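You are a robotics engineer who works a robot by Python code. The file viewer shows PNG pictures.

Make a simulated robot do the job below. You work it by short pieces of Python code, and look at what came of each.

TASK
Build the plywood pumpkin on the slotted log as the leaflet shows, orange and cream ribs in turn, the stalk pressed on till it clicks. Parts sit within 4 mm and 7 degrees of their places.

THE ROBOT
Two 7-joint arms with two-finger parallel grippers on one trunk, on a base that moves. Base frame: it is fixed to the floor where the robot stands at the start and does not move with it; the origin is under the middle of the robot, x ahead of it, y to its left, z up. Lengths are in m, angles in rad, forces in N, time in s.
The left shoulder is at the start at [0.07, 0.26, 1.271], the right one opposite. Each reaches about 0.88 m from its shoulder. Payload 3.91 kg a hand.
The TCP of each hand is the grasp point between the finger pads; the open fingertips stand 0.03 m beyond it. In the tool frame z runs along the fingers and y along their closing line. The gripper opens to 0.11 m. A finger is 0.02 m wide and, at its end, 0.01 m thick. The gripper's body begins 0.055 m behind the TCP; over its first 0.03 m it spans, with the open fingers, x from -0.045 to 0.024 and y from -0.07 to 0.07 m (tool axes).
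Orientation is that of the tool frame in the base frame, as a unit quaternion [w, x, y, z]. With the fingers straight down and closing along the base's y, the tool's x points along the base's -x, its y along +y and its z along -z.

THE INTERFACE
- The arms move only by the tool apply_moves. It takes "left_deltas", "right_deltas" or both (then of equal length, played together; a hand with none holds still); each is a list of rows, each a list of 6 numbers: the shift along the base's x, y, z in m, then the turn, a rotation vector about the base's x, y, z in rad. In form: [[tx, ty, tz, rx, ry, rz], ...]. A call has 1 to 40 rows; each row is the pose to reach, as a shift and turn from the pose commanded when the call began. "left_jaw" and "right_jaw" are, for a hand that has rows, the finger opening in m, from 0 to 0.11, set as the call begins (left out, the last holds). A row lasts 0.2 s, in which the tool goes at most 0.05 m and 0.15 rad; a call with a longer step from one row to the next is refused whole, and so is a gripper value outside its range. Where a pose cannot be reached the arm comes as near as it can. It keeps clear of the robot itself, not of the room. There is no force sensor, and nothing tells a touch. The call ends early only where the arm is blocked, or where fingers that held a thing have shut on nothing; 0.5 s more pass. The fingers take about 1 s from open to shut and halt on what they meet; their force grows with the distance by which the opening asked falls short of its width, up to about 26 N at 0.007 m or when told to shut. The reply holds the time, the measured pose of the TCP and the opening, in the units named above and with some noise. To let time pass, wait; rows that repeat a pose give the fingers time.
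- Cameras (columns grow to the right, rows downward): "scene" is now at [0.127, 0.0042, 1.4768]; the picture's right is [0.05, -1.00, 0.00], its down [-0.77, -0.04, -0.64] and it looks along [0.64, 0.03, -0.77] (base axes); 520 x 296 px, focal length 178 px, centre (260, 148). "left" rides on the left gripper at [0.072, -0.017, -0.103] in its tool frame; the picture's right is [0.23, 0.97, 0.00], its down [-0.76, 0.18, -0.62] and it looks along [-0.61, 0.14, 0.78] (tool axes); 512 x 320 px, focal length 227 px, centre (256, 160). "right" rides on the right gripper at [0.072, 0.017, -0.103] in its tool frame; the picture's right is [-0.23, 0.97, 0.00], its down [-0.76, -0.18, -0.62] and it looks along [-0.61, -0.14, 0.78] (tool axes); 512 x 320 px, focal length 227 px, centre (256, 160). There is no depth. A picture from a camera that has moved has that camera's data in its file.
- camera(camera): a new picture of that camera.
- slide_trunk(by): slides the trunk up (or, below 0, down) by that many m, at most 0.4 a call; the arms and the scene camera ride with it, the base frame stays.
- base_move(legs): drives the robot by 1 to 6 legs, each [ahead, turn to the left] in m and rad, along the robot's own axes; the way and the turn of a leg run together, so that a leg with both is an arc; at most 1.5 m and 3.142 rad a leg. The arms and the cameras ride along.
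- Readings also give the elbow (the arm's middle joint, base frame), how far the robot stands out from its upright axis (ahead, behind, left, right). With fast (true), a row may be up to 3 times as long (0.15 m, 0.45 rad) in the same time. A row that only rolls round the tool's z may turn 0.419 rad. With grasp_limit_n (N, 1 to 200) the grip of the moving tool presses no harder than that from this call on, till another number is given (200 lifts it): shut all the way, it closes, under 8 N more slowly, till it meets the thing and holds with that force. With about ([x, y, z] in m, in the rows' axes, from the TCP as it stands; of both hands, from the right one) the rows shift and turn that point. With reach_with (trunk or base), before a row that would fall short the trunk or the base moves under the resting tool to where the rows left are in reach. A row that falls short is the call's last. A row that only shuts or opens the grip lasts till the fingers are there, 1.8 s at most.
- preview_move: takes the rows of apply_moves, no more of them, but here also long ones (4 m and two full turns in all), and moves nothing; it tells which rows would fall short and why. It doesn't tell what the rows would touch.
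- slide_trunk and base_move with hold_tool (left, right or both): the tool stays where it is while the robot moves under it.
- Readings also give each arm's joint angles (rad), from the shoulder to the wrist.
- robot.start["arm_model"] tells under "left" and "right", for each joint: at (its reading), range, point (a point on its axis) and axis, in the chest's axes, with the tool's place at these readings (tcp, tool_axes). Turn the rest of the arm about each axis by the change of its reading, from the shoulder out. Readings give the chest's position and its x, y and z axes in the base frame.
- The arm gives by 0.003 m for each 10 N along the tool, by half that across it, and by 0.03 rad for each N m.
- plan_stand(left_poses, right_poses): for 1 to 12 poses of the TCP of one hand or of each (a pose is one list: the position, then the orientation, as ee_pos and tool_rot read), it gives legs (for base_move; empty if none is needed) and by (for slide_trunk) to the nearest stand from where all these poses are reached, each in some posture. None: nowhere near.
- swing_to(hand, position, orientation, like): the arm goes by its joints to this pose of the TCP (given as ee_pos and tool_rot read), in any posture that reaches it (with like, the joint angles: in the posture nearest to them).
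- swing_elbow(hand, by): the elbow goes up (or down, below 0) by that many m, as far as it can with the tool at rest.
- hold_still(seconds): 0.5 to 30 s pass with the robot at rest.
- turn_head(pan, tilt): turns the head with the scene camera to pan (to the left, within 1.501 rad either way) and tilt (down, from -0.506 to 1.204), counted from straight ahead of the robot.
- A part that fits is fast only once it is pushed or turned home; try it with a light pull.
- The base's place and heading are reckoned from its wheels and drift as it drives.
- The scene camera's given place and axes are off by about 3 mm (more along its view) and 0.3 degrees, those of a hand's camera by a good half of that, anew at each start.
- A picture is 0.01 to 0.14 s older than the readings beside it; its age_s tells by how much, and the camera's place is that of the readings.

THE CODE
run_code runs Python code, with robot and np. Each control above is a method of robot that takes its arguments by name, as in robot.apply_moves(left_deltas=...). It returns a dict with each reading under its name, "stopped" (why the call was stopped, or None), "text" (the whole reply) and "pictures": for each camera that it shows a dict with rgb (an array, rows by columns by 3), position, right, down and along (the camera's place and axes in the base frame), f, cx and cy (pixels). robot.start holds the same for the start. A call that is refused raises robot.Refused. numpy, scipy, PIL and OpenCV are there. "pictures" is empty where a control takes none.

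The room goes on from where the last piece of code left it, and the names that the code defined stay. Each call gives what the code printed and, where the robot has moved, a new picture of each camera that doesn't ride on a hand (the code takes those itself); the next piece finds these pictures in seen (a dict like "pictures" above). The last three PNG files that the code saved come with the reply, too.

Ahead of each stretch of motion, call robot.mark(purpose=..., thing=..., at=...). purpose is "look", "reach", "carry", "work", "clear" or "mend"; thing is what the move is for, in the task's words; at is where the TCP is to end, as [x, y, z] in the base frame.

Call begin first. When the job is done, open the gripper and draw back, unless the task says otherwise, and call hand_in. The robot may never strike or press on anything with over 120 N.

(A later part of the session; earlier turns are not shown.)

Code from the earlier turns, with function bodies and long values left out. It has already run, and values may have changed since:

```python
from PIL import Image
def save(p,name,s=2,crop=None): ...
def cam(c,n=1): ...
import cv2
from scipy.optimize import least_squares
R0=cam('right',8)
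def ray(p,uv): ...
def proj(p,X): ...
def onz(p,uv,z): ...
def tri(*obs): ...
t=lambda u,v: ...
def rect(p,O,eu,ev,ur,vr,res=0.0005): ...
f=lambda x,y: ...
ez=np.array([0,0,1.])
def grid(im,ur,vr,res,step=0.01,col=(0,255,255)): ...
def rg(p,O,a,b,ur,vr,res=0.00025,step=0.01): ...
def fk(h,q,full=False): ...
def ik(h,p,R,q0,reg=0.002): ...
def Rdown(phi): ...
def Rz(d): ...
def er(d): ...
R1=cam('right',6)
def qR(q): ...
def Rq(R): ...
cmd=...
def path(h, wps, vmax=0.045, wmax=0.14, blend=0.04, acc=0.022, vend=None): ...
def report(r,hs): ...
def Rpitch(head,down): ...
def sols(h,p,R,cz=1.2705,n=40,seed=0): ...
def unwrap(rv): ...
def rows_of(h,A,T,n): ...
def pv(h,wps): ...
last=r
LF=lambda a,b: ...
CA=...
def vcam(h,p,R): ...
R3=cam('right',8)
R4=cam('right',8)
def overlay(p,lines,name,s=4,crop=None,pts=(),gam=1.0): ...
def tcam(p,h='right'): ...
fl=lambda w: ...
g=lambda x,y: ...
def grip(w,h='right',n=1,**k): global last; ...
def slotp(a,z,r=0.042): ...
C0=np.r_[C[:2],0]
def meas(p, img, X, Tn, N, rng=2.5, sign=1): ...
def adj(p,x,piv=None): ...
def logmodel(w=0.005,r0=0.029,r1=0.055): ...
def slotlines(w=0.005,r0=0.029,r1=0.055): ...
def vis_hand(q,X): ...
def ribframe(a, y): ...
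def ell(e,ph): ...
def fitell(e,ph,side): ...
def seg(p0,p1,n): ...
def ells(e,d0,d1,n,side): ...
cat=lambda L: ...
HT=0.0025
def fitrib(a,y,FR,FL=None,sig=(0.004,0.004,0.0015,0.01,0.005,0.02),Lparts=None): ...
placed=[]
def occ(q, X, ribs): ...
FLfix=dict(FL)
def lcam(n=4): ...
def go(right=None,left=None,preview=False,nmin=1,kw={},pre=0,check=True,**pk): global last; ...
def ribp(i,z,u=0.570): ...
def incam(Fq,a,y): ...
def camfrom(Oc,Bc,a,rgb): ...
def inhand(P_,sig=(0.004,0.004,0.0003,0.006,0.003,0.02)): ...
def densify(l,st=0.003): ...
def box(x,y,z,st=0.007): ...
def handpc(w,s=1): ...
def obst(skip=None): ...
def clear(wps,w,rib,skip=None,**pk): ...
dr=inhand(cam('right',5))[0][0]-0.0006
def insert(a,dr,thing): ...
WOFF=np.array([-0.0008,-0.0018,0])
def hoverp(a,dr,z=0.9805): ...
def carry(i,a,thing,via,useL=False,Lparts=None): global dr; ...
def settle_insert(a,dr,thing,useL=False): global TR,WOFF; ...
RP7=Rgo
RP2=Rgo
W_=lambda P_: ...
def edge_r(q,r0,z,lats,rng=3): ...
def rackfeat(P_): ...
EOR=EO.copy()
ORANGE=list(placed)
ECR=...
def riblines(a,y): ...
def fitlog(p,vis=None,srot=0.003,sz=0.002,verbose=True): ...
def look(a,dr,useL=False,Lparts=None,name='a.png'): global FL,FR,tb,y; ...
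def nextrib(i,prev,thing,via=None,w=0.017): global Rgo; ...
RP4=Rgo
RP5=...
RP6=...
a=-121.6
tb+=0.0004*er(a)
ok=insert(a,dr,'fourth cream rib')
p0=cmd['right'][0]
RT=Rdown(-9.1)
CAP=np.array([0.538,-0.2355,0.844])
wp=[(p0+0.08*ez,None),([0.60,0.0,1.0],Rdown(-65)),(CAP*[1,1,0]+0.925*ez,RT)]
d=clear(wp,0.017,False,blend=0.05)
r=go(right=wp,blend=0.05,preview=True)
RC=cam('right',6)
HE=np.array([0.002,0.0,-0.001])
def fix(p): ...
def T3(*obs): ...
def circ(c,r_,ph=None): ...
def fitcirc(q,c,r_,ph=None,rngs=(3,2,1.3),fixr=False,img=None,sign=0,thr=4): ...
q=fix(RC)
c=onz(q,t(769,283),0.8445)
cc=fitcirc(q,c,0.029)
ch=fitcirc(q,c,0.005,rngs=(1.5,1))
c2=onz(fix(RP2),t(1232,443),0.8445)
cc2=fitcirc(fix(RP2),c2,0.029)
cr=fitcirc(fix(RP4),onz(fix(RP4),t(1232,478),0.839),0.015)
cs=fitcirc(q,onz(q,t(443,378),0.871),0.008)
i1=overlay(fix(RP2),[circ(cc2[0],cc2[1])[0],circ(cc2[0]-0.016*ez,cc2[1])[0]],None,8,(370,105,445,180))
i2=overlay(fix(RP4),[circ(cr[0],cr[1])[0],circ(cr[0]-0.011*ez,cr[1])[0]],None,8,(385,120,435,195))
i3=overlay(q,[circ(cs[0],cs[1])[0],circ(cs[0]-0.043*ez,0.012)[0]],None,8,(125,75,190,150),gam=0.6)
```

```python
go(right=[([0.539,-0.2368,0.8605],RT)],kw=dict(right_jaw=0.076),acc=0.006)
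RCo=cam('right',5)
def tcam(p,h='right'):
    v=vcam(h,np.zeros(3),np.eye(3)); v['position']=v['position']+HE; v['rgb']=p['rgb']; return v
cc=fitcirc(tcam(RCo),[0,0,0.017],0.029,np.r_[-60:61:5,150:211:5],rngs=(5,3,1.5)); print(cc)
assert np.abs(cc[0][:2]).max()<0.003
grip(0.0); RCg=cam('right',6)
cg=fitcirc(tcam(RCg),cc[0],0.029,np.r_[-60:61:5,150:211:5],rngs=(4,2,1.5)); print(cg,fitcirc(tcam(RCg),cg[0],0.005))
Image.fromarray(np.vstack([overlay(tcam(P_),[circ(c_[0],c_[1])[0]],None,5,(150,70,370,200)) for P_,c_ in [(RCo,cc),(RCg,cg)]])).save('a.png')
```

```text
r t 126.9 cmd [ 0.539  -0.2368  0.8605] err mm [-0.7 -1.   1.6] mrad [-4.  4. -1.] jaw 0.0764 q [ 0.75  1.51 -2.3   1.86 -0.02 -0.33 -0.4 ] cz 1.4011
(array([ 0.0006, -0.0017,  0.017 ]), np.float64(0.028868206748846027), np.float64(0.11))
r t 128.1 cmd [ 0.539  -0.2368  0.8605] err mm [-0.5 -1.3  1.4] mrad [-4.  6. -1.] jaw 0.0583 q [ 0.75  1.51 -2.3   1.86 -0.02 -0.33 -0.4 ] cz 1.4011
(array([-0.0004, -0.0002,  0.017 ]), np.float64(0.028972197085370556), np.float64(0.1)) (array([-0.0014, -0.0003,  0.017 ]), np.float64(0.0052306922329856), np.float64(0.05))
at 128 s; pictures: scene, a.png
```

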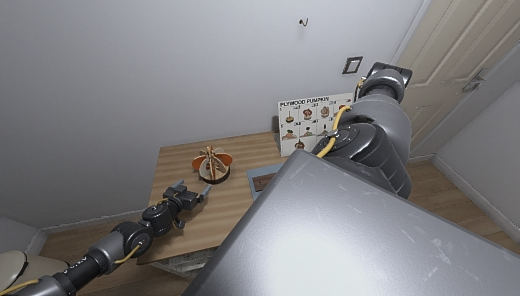

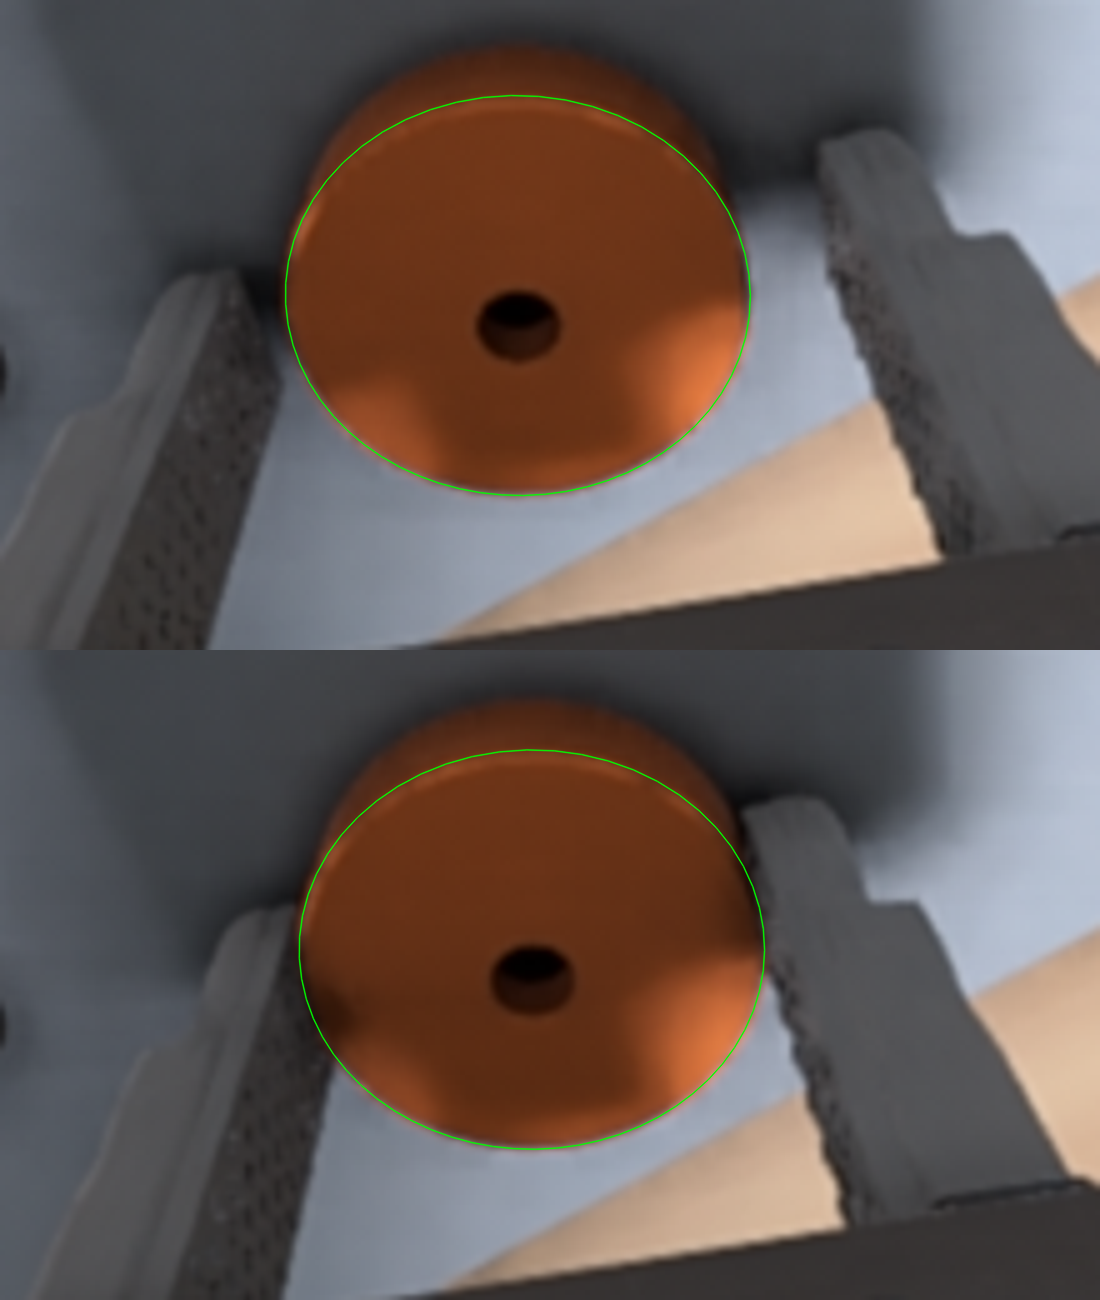

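```python
p0=cmd['right'][0]; DW=C0-WOFF
hole=np.array([-0.0008,-0.0002,0]); pd=DW-RT@hole
wp=[(p0+0.08*ez,None),([0.625,0.08,1.05],None),(pd+1.085*ez,None),(pd+1.040*ez,None)]
clear(wp,0.058,False)
robot.mark(purpose='carry',thing='orange cap',at=(pd+0.996*ez).tolist())
go(right=wp,blend=0.05,acc=0.015,vend=0.008)
RH=cam('right',6); LH=lcam(6); save(RH,'a.png',3)
vd=(C0-FLfix['position'])*[1,1,0]; vd/=np.linalg.norm(vd); lat=np.cross(ez,vd)   # left camera's view direction and its left
def side(LH,name,zr=(1.045,0.95),ur=(0.06,-0.06),res=0.0001): Image.fromarray(rg(LH,C0,lat,ez,ur,zr,res,0.005)).save(name)
side(LH,'b.png'); print(vd,lat)
```

```text
rows 16.9 clear mm [195, 203, 211, 218, 226, 233, 236, 236, 233, 230, 228, 225, 223, 220, 218, 215, 213, 210, 208, 205, 203, 201, 200, 196, 185, 175, 164, 154, 144, 135, 126, 118, 109, 101, 94, 87, 82, 79, 71, 59, 47, 38, 32, 32, 35, 40, 41, 35, 29, 28]
r t 132.6 cmd [0.6541 0.295  1.04  ] err mm [-0.7  0.3  1.1] mrad [-4.  6. -1.] jaw 0.0583 q [ 1.58  0.62 -1.98  1.3  -1.18  0.11  0.25] cz 1.4025
[ 0.9885 -0.1514 -0.    ] [ 0.1514  0.9885 -0.    ]
at 133 s; pictures: scene, a.png, b.png
```

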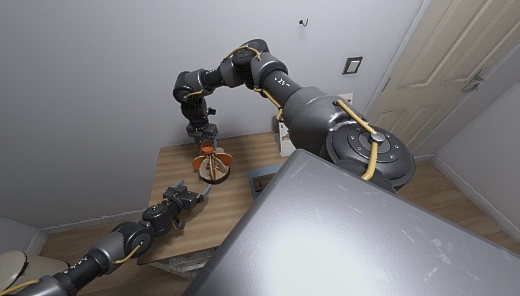

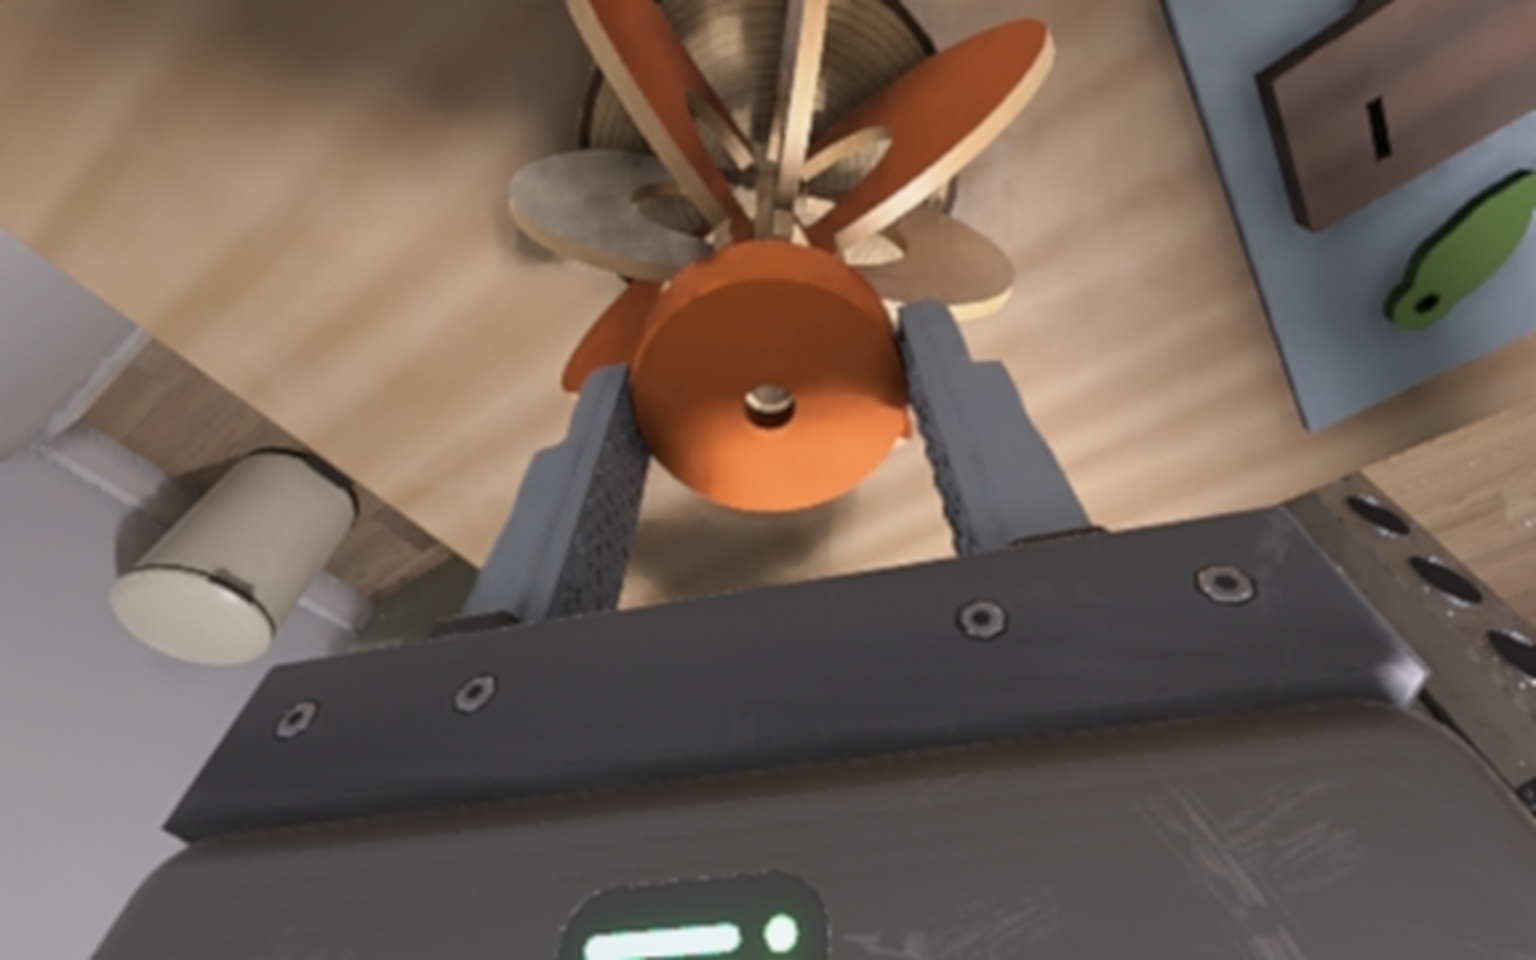

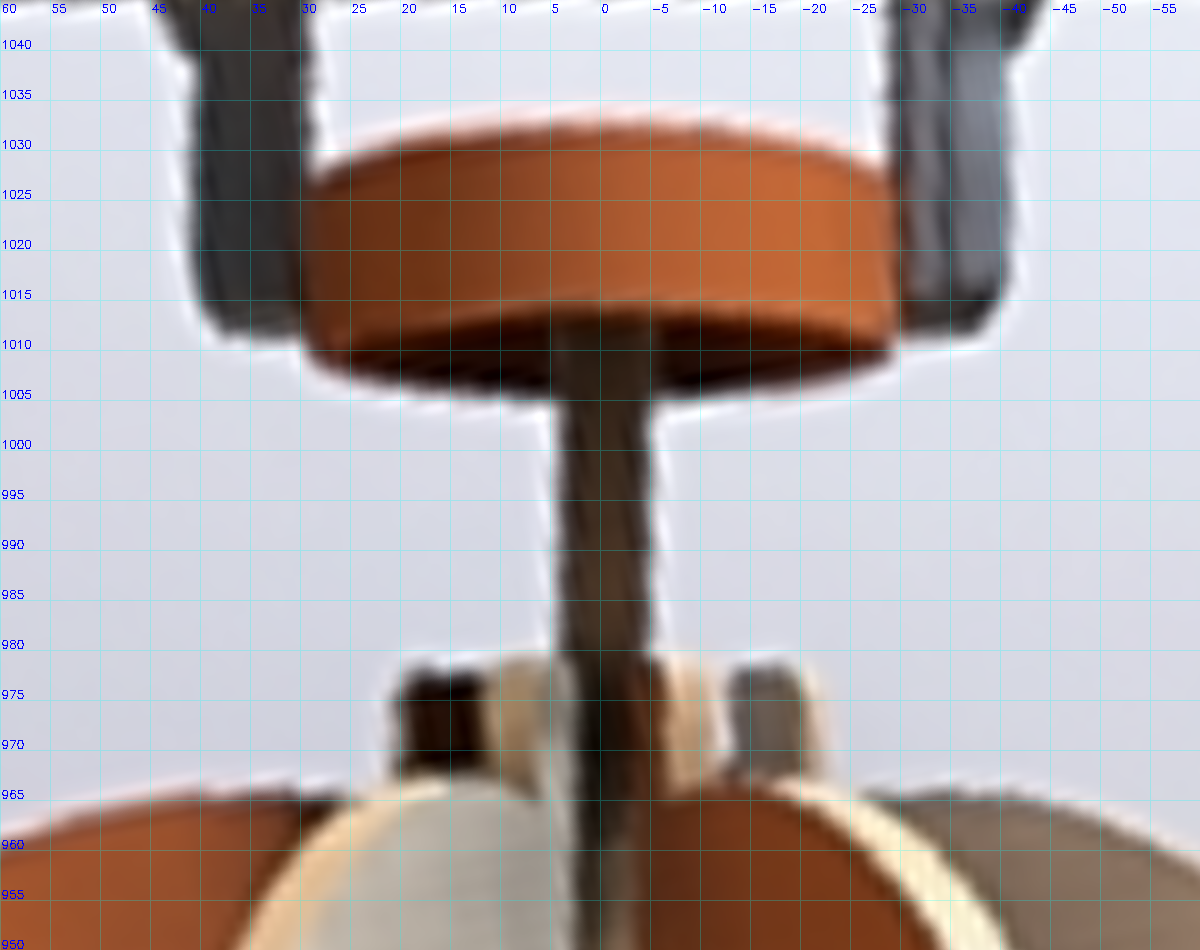

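```python
def fitribs(p,excl,verbose=True):
    # camera pose over the finished ribs, from both edges of each rib's top band
    p=fix(p); p['position']=p['position']+[-0.0018,-0.001,0.002]; L_=[]
    for b in placed:
        O,B=ribframe(b,np.zeros(6)); c=B.T@(p['position']-O)
        for sd in (1,-1):
            P_,T_,N=ells(EOR if b in ORANGE else ECR,15,95,22,sd*HT); dv=c-P_; ok=(dv*N).sum(1)/np.linalg.norm(dv,axis=1)>0.25
            L_.append(((O+P_@B.T)[ok],(T_@B.T)[ok],np.tile(sd*B[:,1],(ok.sum(),1))))
    X,T_,N=cat(L_); uv=proj(p,X); keep=(uv[:,1]>4)&~excl(uv); X,T_,N=X[keep],T_[keep],N[keep]; x=np.zeros(7); piv=C0+0.96*ez
    for rng in (3,2,1.3):
        m,n,st=meas(adj(p,x,piv),p['rgb'].astype(float),X,T_,N,rng,0); ok=st>8
        s=least_squares(lambda x:np.r_[(((proj(adj(p,x,piv),X)-m)*n).sum(1)[ok]+x[6]*1000)/0.5/2,x[:2]/0.004,x[2]/0.0007,x[3:5]/0.002,(x[5]-0.003)/0.004],x,loss='soft_l1',f_scale=0.5,x_scale=0.001); x=s.x
    q=adj(p,x,piv); q['pts']=m[ok]
    if verbose: print('ribfit n',ok.sum(),'med px',np.median(np.abs(s.fun)).round(2),(x*1000).round(2))
    return q
def polyex(poly):
    m=np.zeros((320,512),np.uint8); cv2.fillPoly(m,[(np.array(poly)/3).astype(np.int32)],1)
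    return lambda uv: m[np.clip(uv[:,1],0,319).astype(int),np.clip(uv[:,0],0,511).astype(int)]>0
EXC=polyex([(450,620),(570,355),(640,290),(700,240),(770,225),(850,240),(945,285),(1100,530),(1536,960),(0,960)])
def holeoff(P_,ex,ztop,uv,r_=0.005,name='a.png'):
    q=fitribs(P_,ex); h_=fitcirc(q,onz(q,uv,ztop),r_,rngs=(2,1.3)); d=h_[0]-C0
    print('hole r',round(h_[1]*1000,2),'off along view %.2f  left %.2f'%(d@vd*1000,d@lat*1000))
    overlay(q,[circ(C0+1.0168*ez,0.0045)[0],circ(h_[0],h_[1])[0]],name,7,(160,0,360,180),q['pts']); return d*[1,1,0],q
d,q=holeoff(RH,EXC,1.025,t(769,407))
cc=fitcirc(q,C0+1.0245*ez,0.029,np.r_[-65:50:5,130:215:5]); print((cc[0]-C0)@vd,(cc[0]-C0)@lat,cc[1])
overlay(q,[circ(C0+1.0168*ez,0.0045)[0]],'b.png',25,(240,118,274,150));
side(dict(FLfix),'c.png',(1.03,0.99),(0.02,-0.02),0.00005)
```

```text
ribfit n 116 med px 0.18 [0.   0.09 0.05 1.65 0.06 6.84 0.23]
hole r 5.38 off along view -0.47  left 0.50
-0.0012888600412480444 0.000548104378758243 0.028760675690546095
at 133 s; pictures: a.png, b.png, c.png
```

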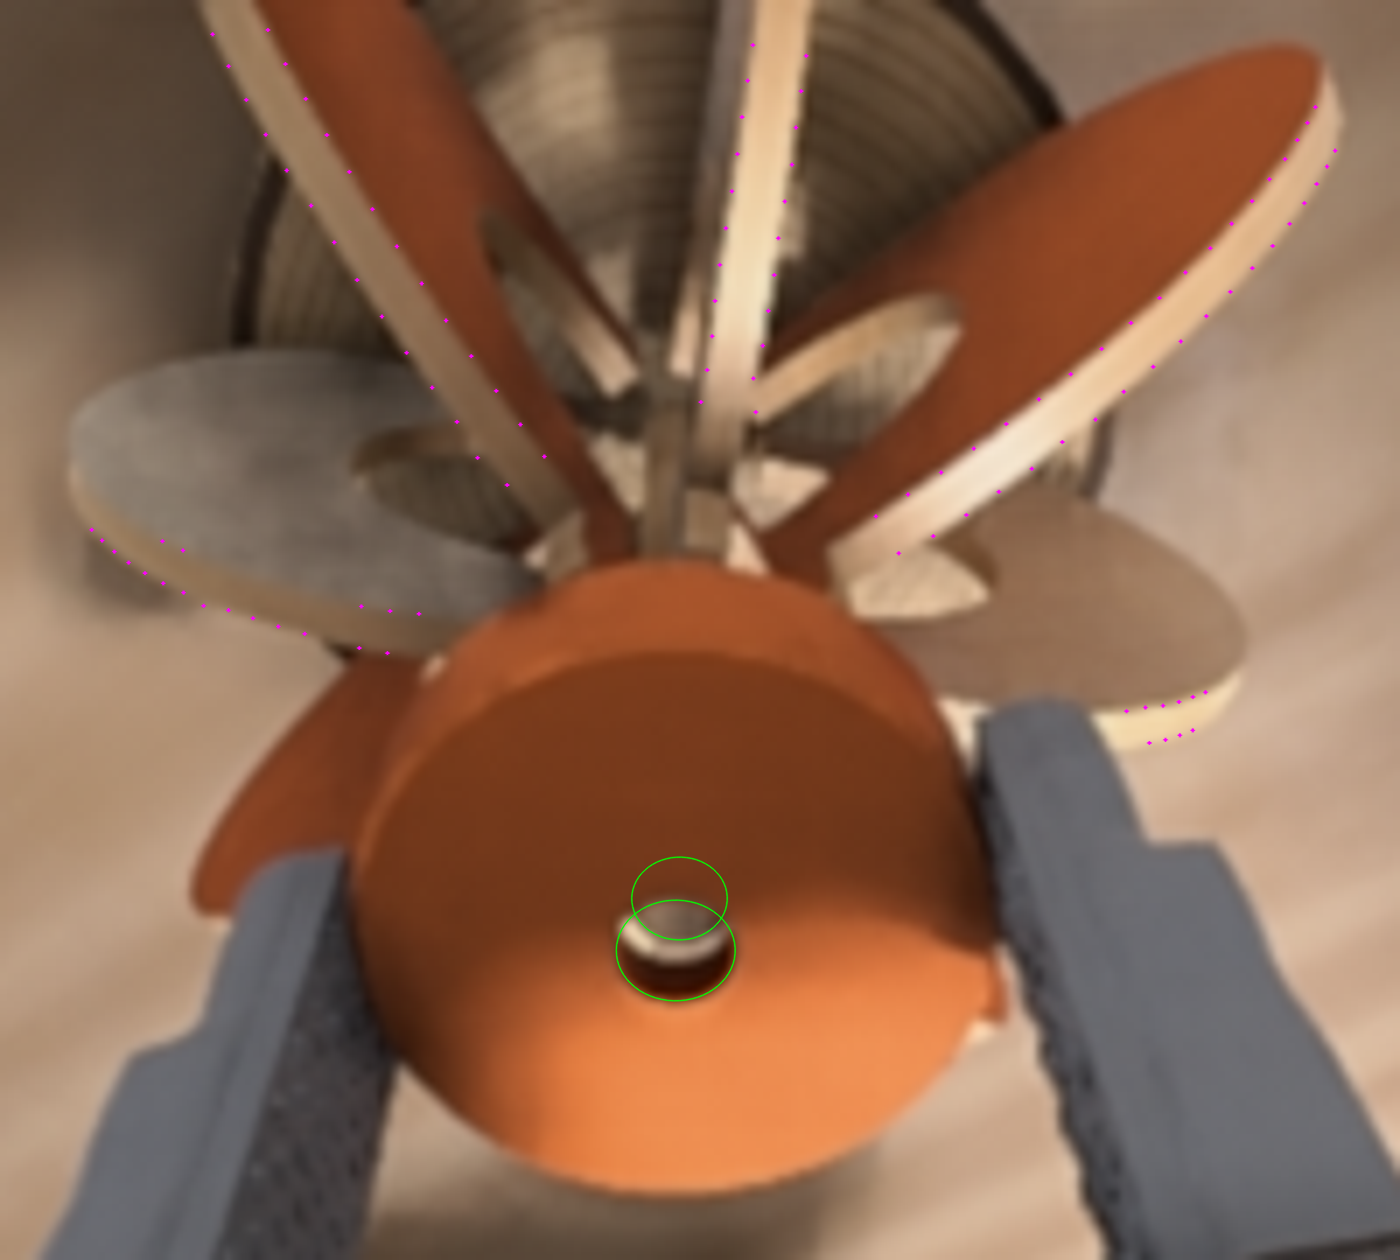

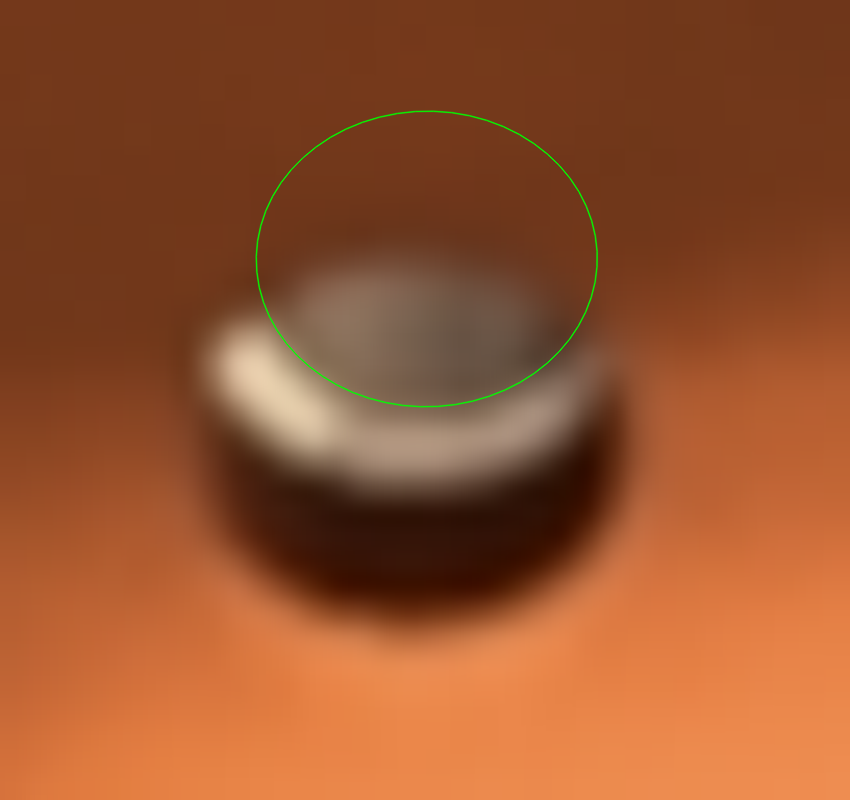

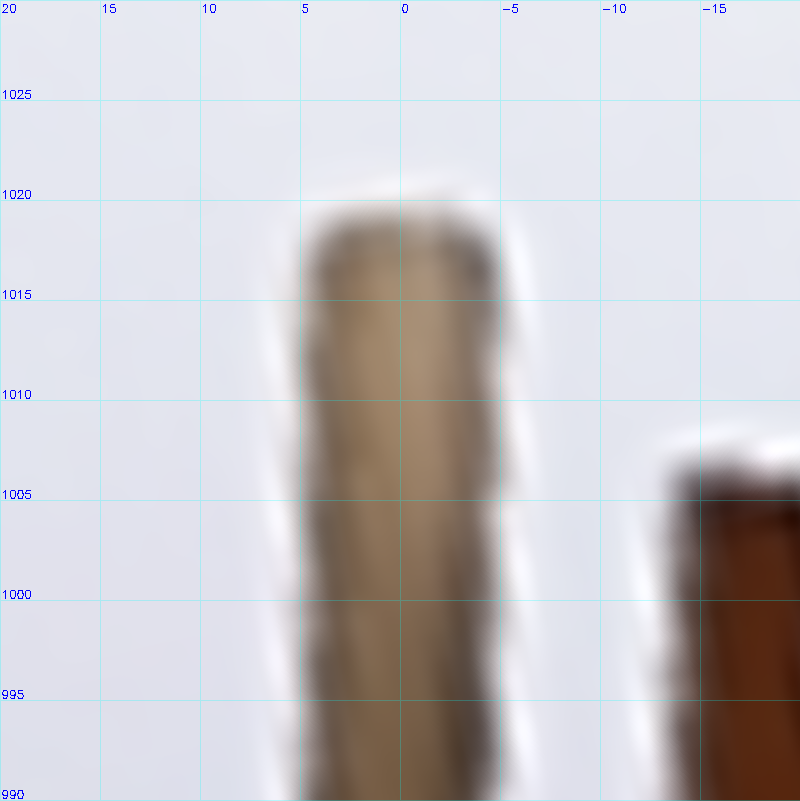

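```python
robot.mark(purpose='work',thing='orange cap down the dowel',at=(pd+0.996*ez).tolist())
p1=cmd['right'][0]+0.0008*vd-0.00065*lat
go(right=[(p1-0.002*ez,None),(p1-0.0075*ez,None)],acc=0.003,blend=0.002)
RH=cam('right',4); LH=lcam(4); side(LH,'b.png'); overlay(RH,[],'a.png',6,(180,60,330,190));
```

```text
r t 133.7 cmd [0.6548 0.2942 1.0325] err mm [ 0.5  0.2 -0.3] mrad [-2.  6. -1.] jaw 0.0583 q [ 1.56  0.62 -1.98  1.29 -1.17  0.11  0.25] cz 1.4025
at 134 s; pictures: scene, b.png, a.png
```

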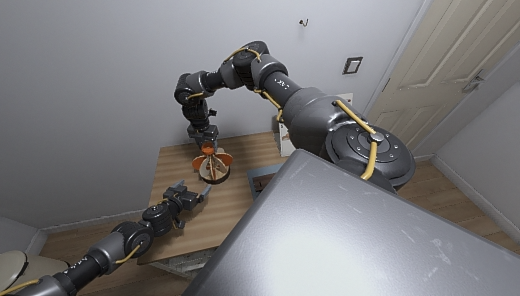

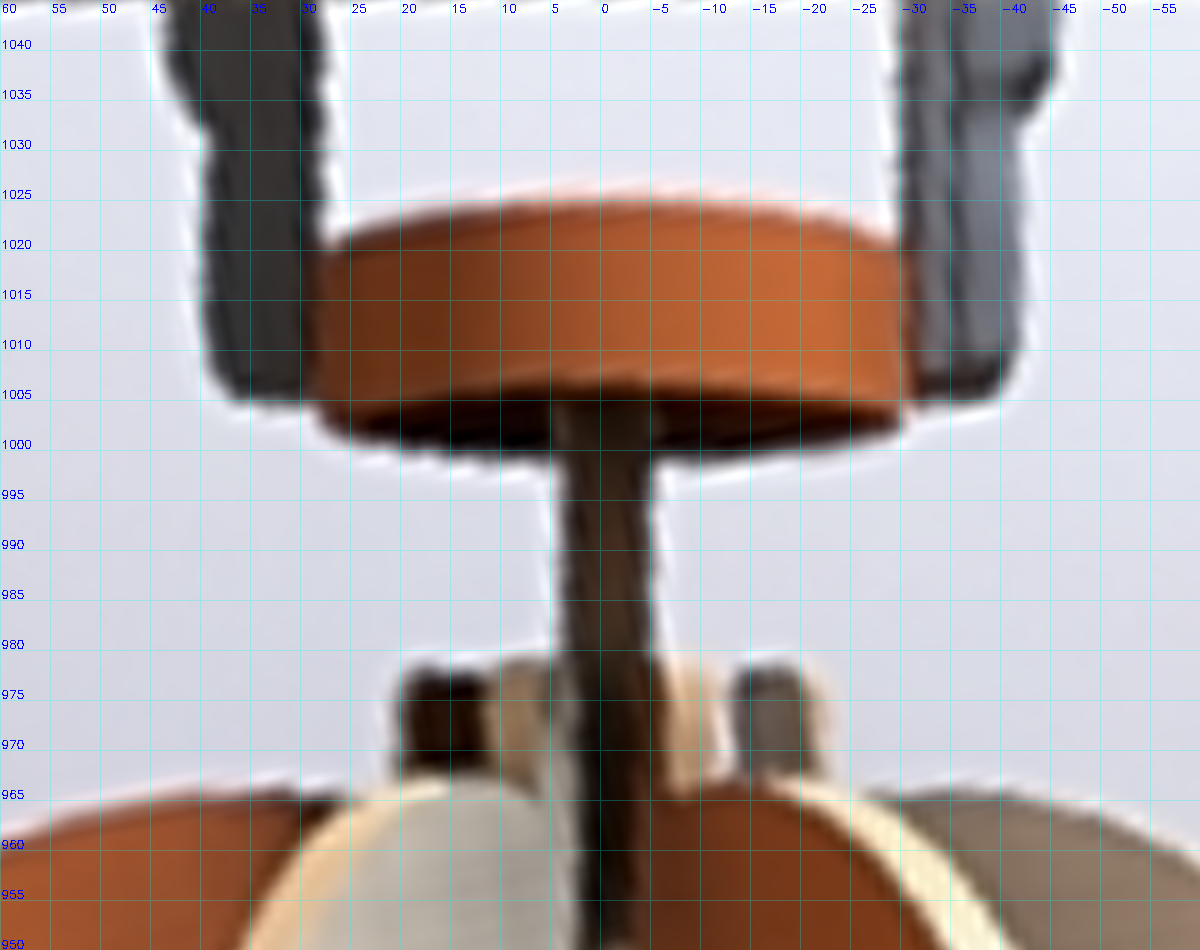

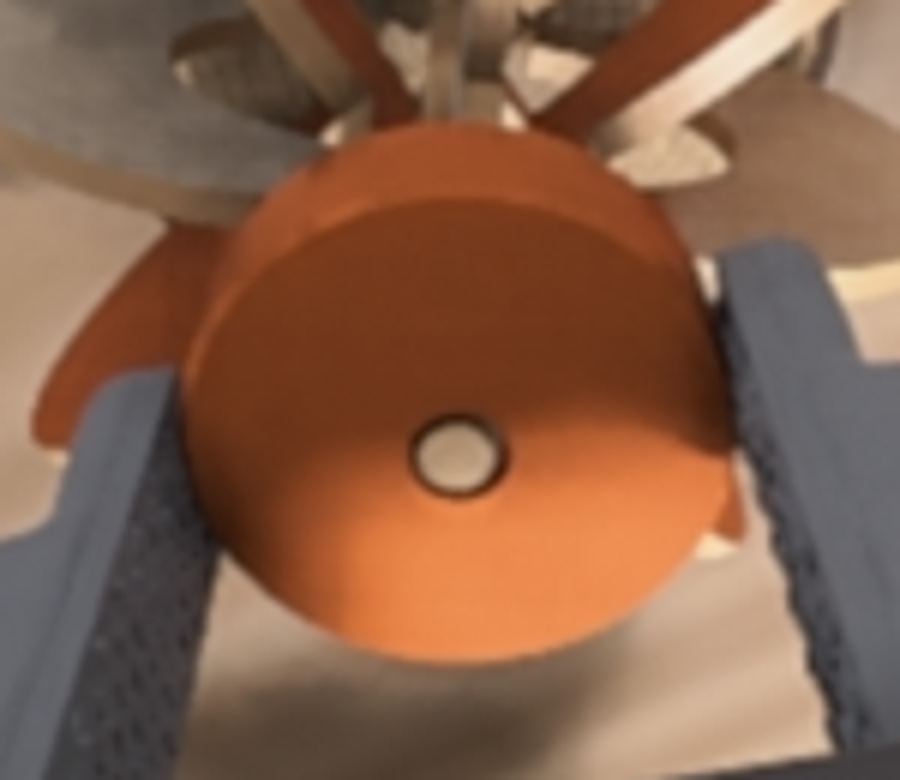

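```python
p1=cmd['right'][0]+0.0003*lat
go(right=[(p1-0.029*ez,None)],acc=0.008,vend=0.004)
lag=last['right_ee_pos'][2]-cmd['right'][0][2]
if lag<0.0025: go(right=[(p1-0.0385*ez,None)],acc=0.004)
RH=cam('right',4); LH=lcam(4); side(LH,'b.png'); overlay(RH,[],'a.png',4,(130,0,390,200));
```

```text
r t 135.0 cmd [0.6549 0.2945 1.0035] err mm [ 0.3 -0.3  0.3] mrad [-4.  6. -1.] jaw 0.0583 q [ 1.5   0.6  -1.98  1.24 -1.13  0.09  0.22] cz 1.4025
r t 136.0 cmd [0.6549 0.2945 0.994 ] err mm [ 0.1 -0.3  5.7] mrad [-2.  4. -1.] jaw 0.0583 q [ 1.49  0.6  -1.98  1.22 -1.12  0.1   0.22] cz 1.403
at 136 s; pictures: scene, b.png, a.png
```

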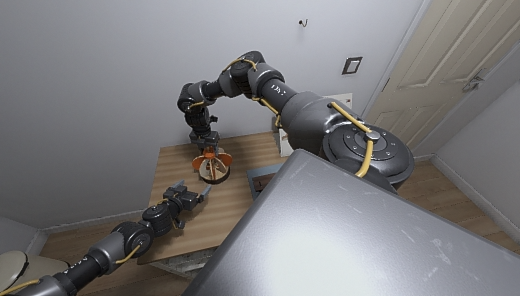

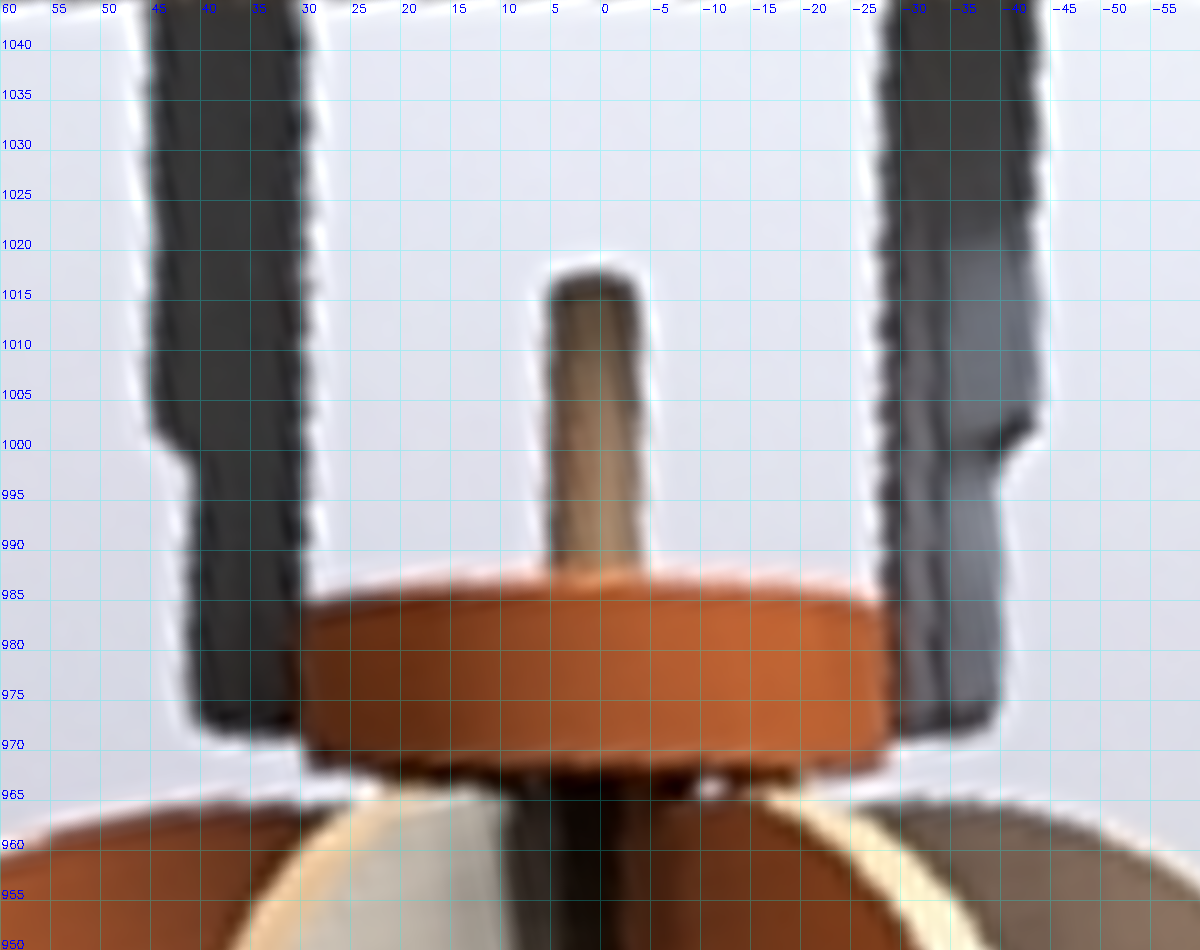

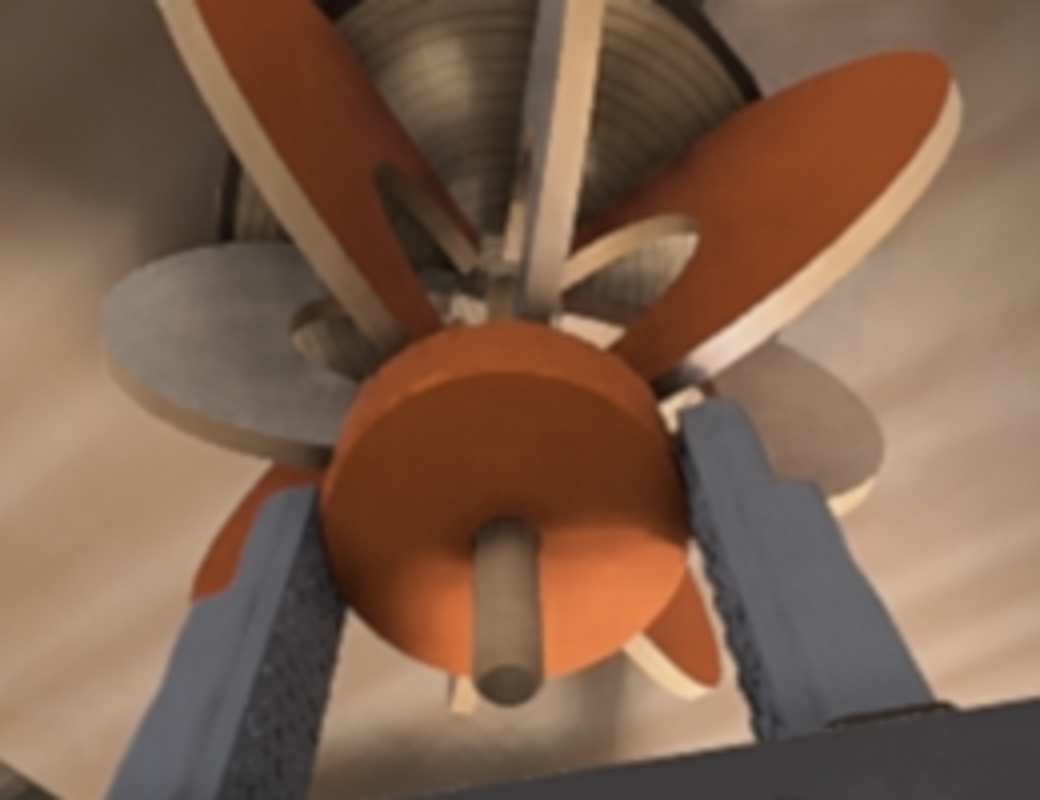

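```python
p0=cmd['right'][0]; LEAF=np.array([0.4741,0.0243,0.8335]); RLf=Rdown(-36.3)
wp=[(p0+0.08*ez,None),([0.56,0.14,1.02],Rdown(-25)),(LEAF*[1,1,0]+0.895*ez,RLf)]
d=clear(wp,0.07,False,blend=0.05); r=go(right=wp,blend=0.05,preview=True)
pv('right',[(p0+0.08*ez,RT)]+wp[1:]+[(LEAF*[1,1,0]+0.857*ez,RLf)])
assert 'short' not in r['text']
robot.mark(purpose='clear',thing='orange cap',at=(p0+0.004*ez).tolist())
go(right=[(p0+0.004*ez,None)],kw=dict(right_jaw=0.07),nmin=2)
robot.mark(purpose='reach',thing='leaf',at=[0.474,0.024,0.858])
go(right=wp,blend=0.05)
RLF=cam('right',6); save(RLF,'a.png',3); side(lcam(),'b.png')
print(T3((R3,(575,330)),(R1,(383,33)),(RP4,(338,577)),(RP2,(575,531)),(R0,(1110,248))))
Image.fromarray(np.vstack([rg(fix(P_),LEAF,er(-36.3),er(53.7),(-0.025,0.075),(0.028,-0.028),0.0001,0.005) for P_ in (RLF,R3)])).save('c.png')
```

```text
rows 11.8 clear mm [2, 7, 15, 20, 28, 34, 34, 37, 37, 35, 32, 26, 20, 16, 13, 14, 20, 27, 36, 45, 48, 48, 48, 49, 50, 53, 56, 59, 62, 65, 68, 71, 74, 78, 82, 87, 92, 97, 103, 109, 111, 114, 117, 121, 126, 130, 136, 141, 147, 153]
12 rows: every row is in reach
every row is in reach
r t 137.3 cmd [0.6549 0.2945 0.998 ] err mm [-0.4 -0.5  0.7] mrad [ 2.  2. -1.] jaw 0.07 q [ 1.49  0.6  -1.98  1.23 -1.12  0.09  0.22] cz 1.4032
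r t 140.1 cmd [0.4741 0.0243 0.895 ] err mm [ 0.1 -1.5  1. ] mrad [ 0.  0. -1.] jaw 0.07 q [ 1.09  1.04 -2.08  2.15 -0.84 -0.68  0.94] cz 1.4008
(array([0.474 , 0.0244, 0.8335]), np.float64(1.2))
at 140 s; pictures: scene, a.png, b.png, c.png
```

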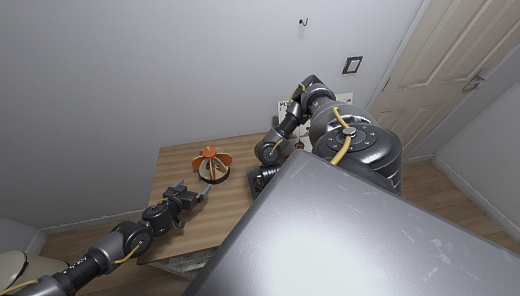

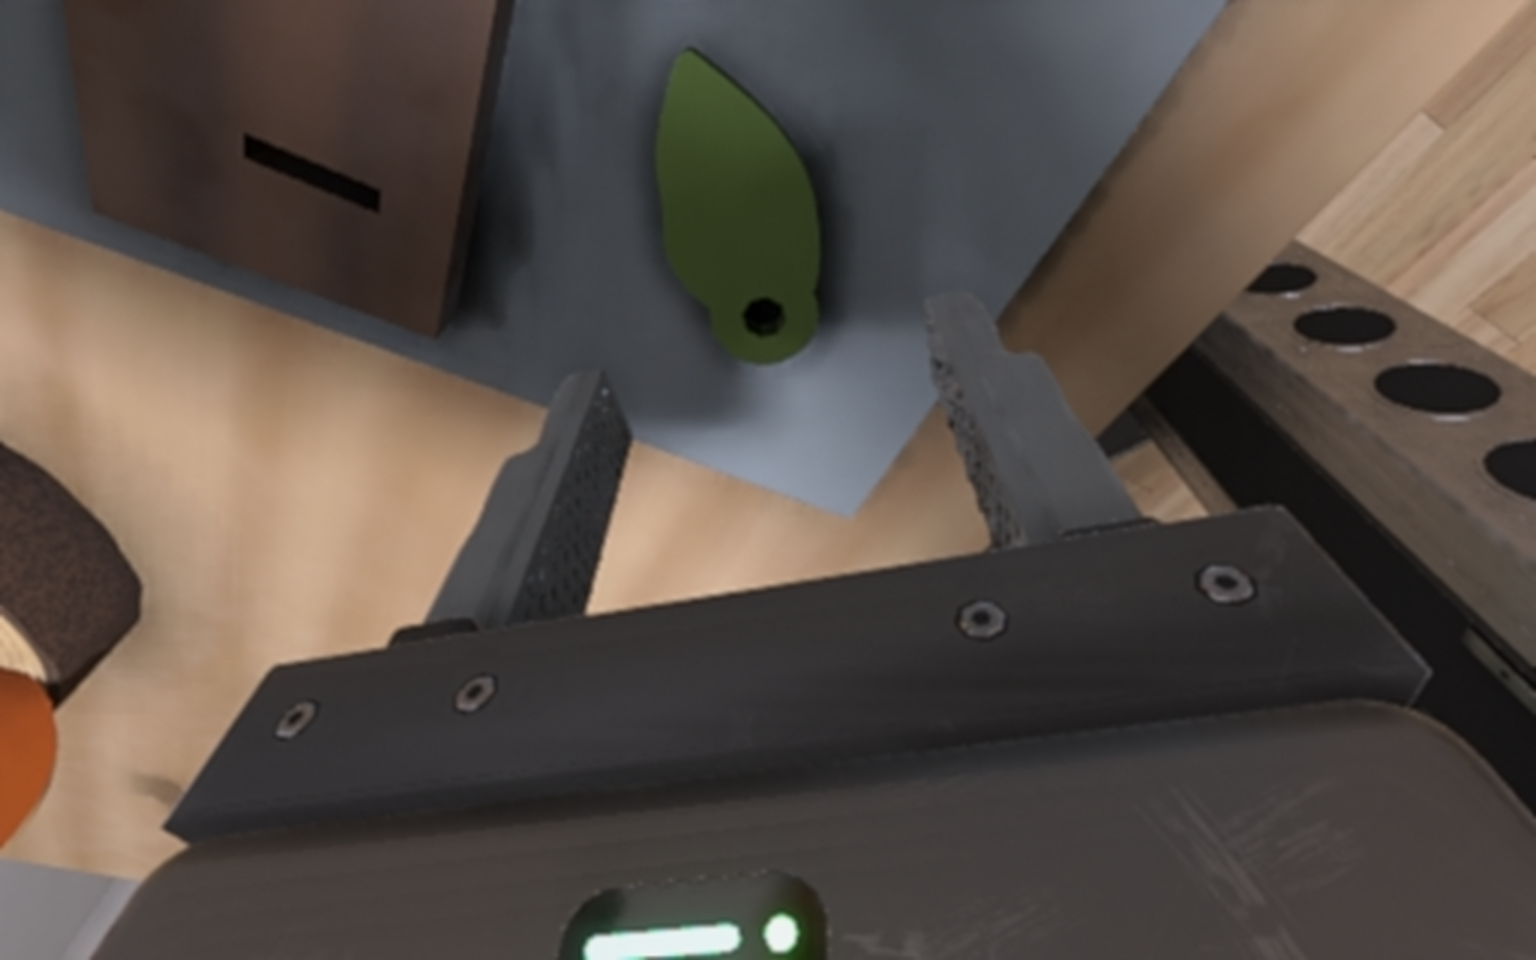

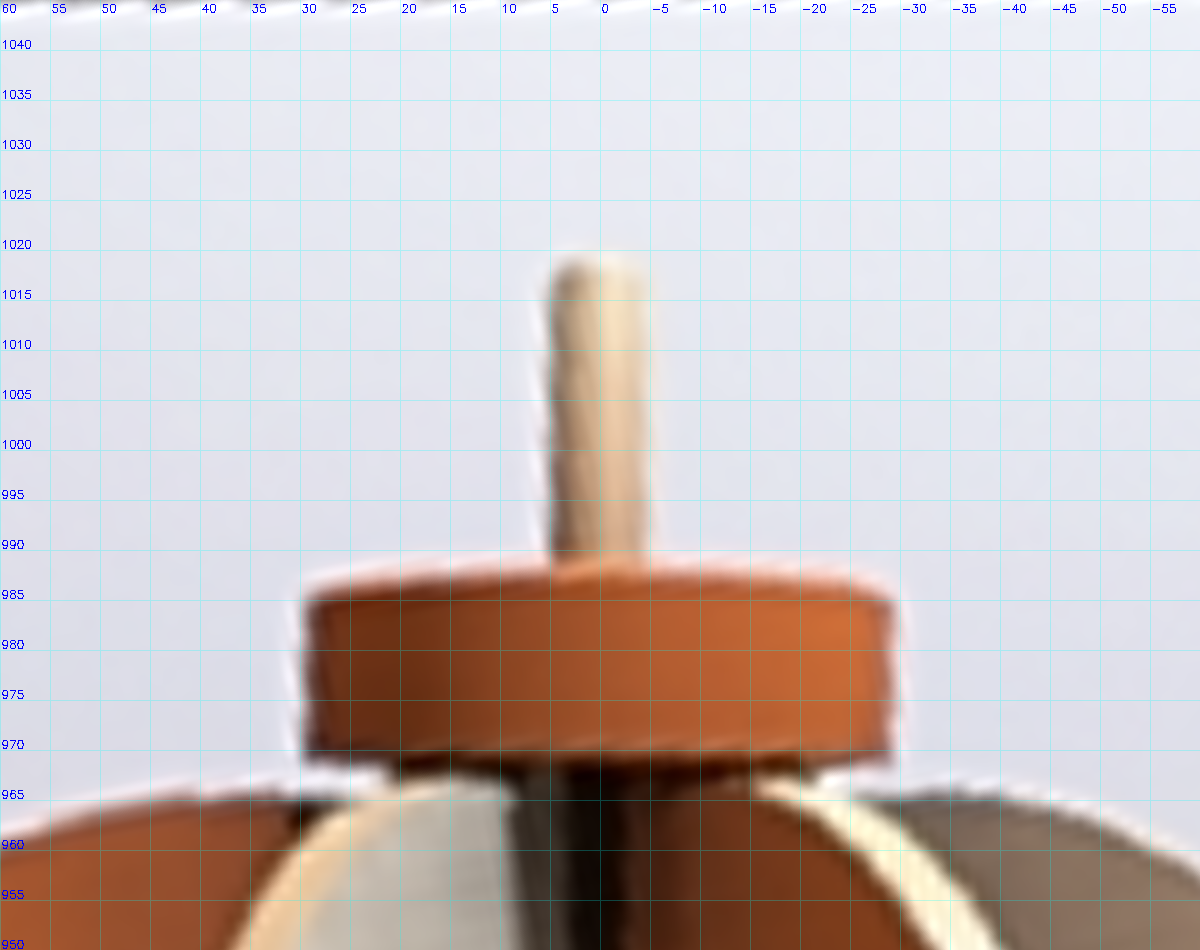

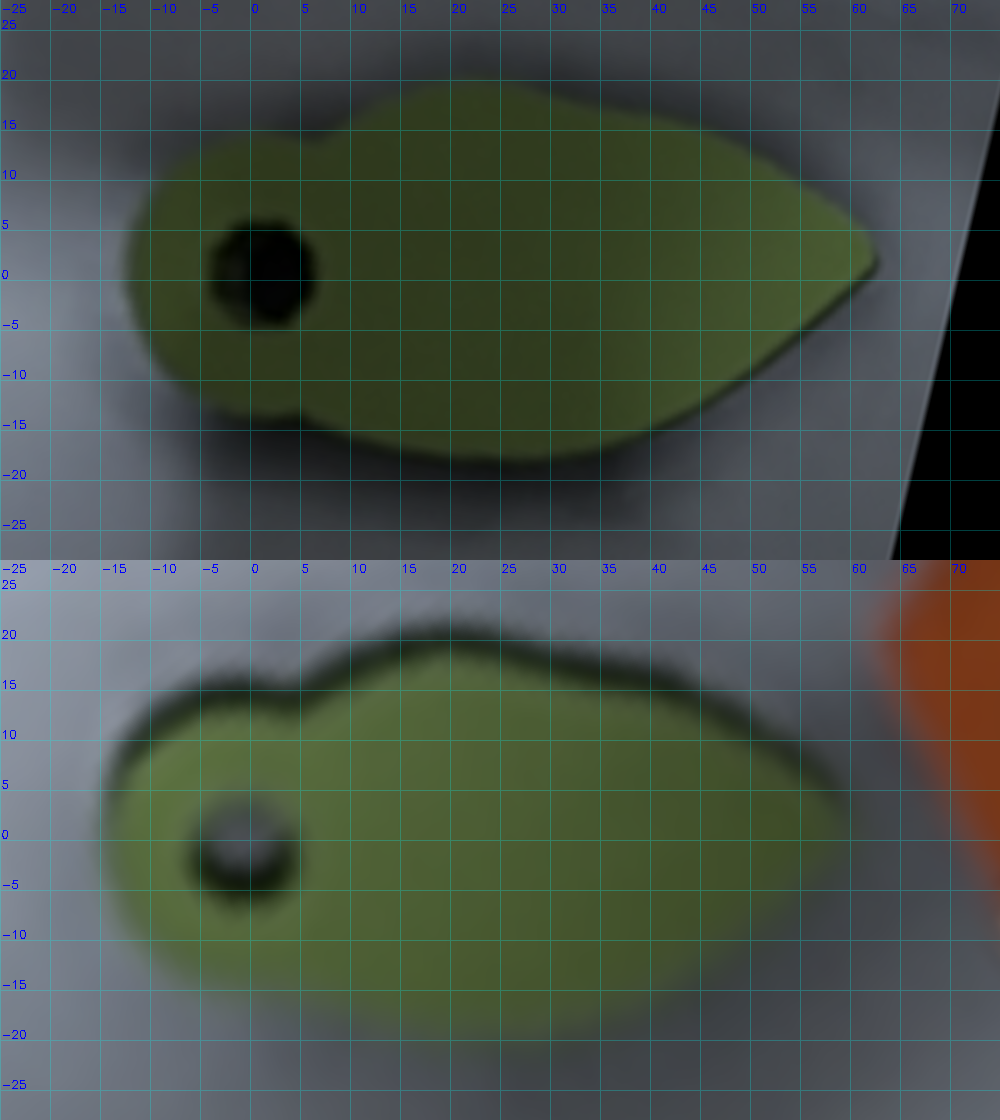

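```python
hl=LEAF+0.0013*er(-36.3)+0.0006*er(53.7)+[0,0.0012,0]
p=hl*[1,1,0]-0.0035*er(-36.3)+0.8585*ez
go(right=[(p,RLf)],kw=dict(right_jaw=0.044),acc=0.008,vend=0.005)
RLo=cam('right',6); Tq=tcam(RLo)
gimg=lambda P_:(P_['rgb'][...,1].astype(float)-P_['rgb'][...,2])*3
hc=fitcirc(Tq,[0.0035,0,0.025],0.014,np.r_[85:276:6],rngs=(5,3,1.5),img=gimg(RLo),sign=-1); print(hc)
overlay(Tq,[circ(hc[0],hc[1])[0]]+fl(0.044),'a.png',6,(170,20,350,200),gam=0.6);
```

```text
r t 141.4 cmd [0.4727 0.0273 0.8585] err mm [-1.6 -1.1  0.9] mrad [ 0.  0. -1.] jaw 0.0441 q [ 1.    0.99 -2.07  2.04 -0.74 -0.67  0.86] cz 1.4008
(array([0.0045, 0.    , 0.025 ]), np.float64(0.014443082673996523), np.float64(0.09))
at 141 s; pictures: scene, a.png
```

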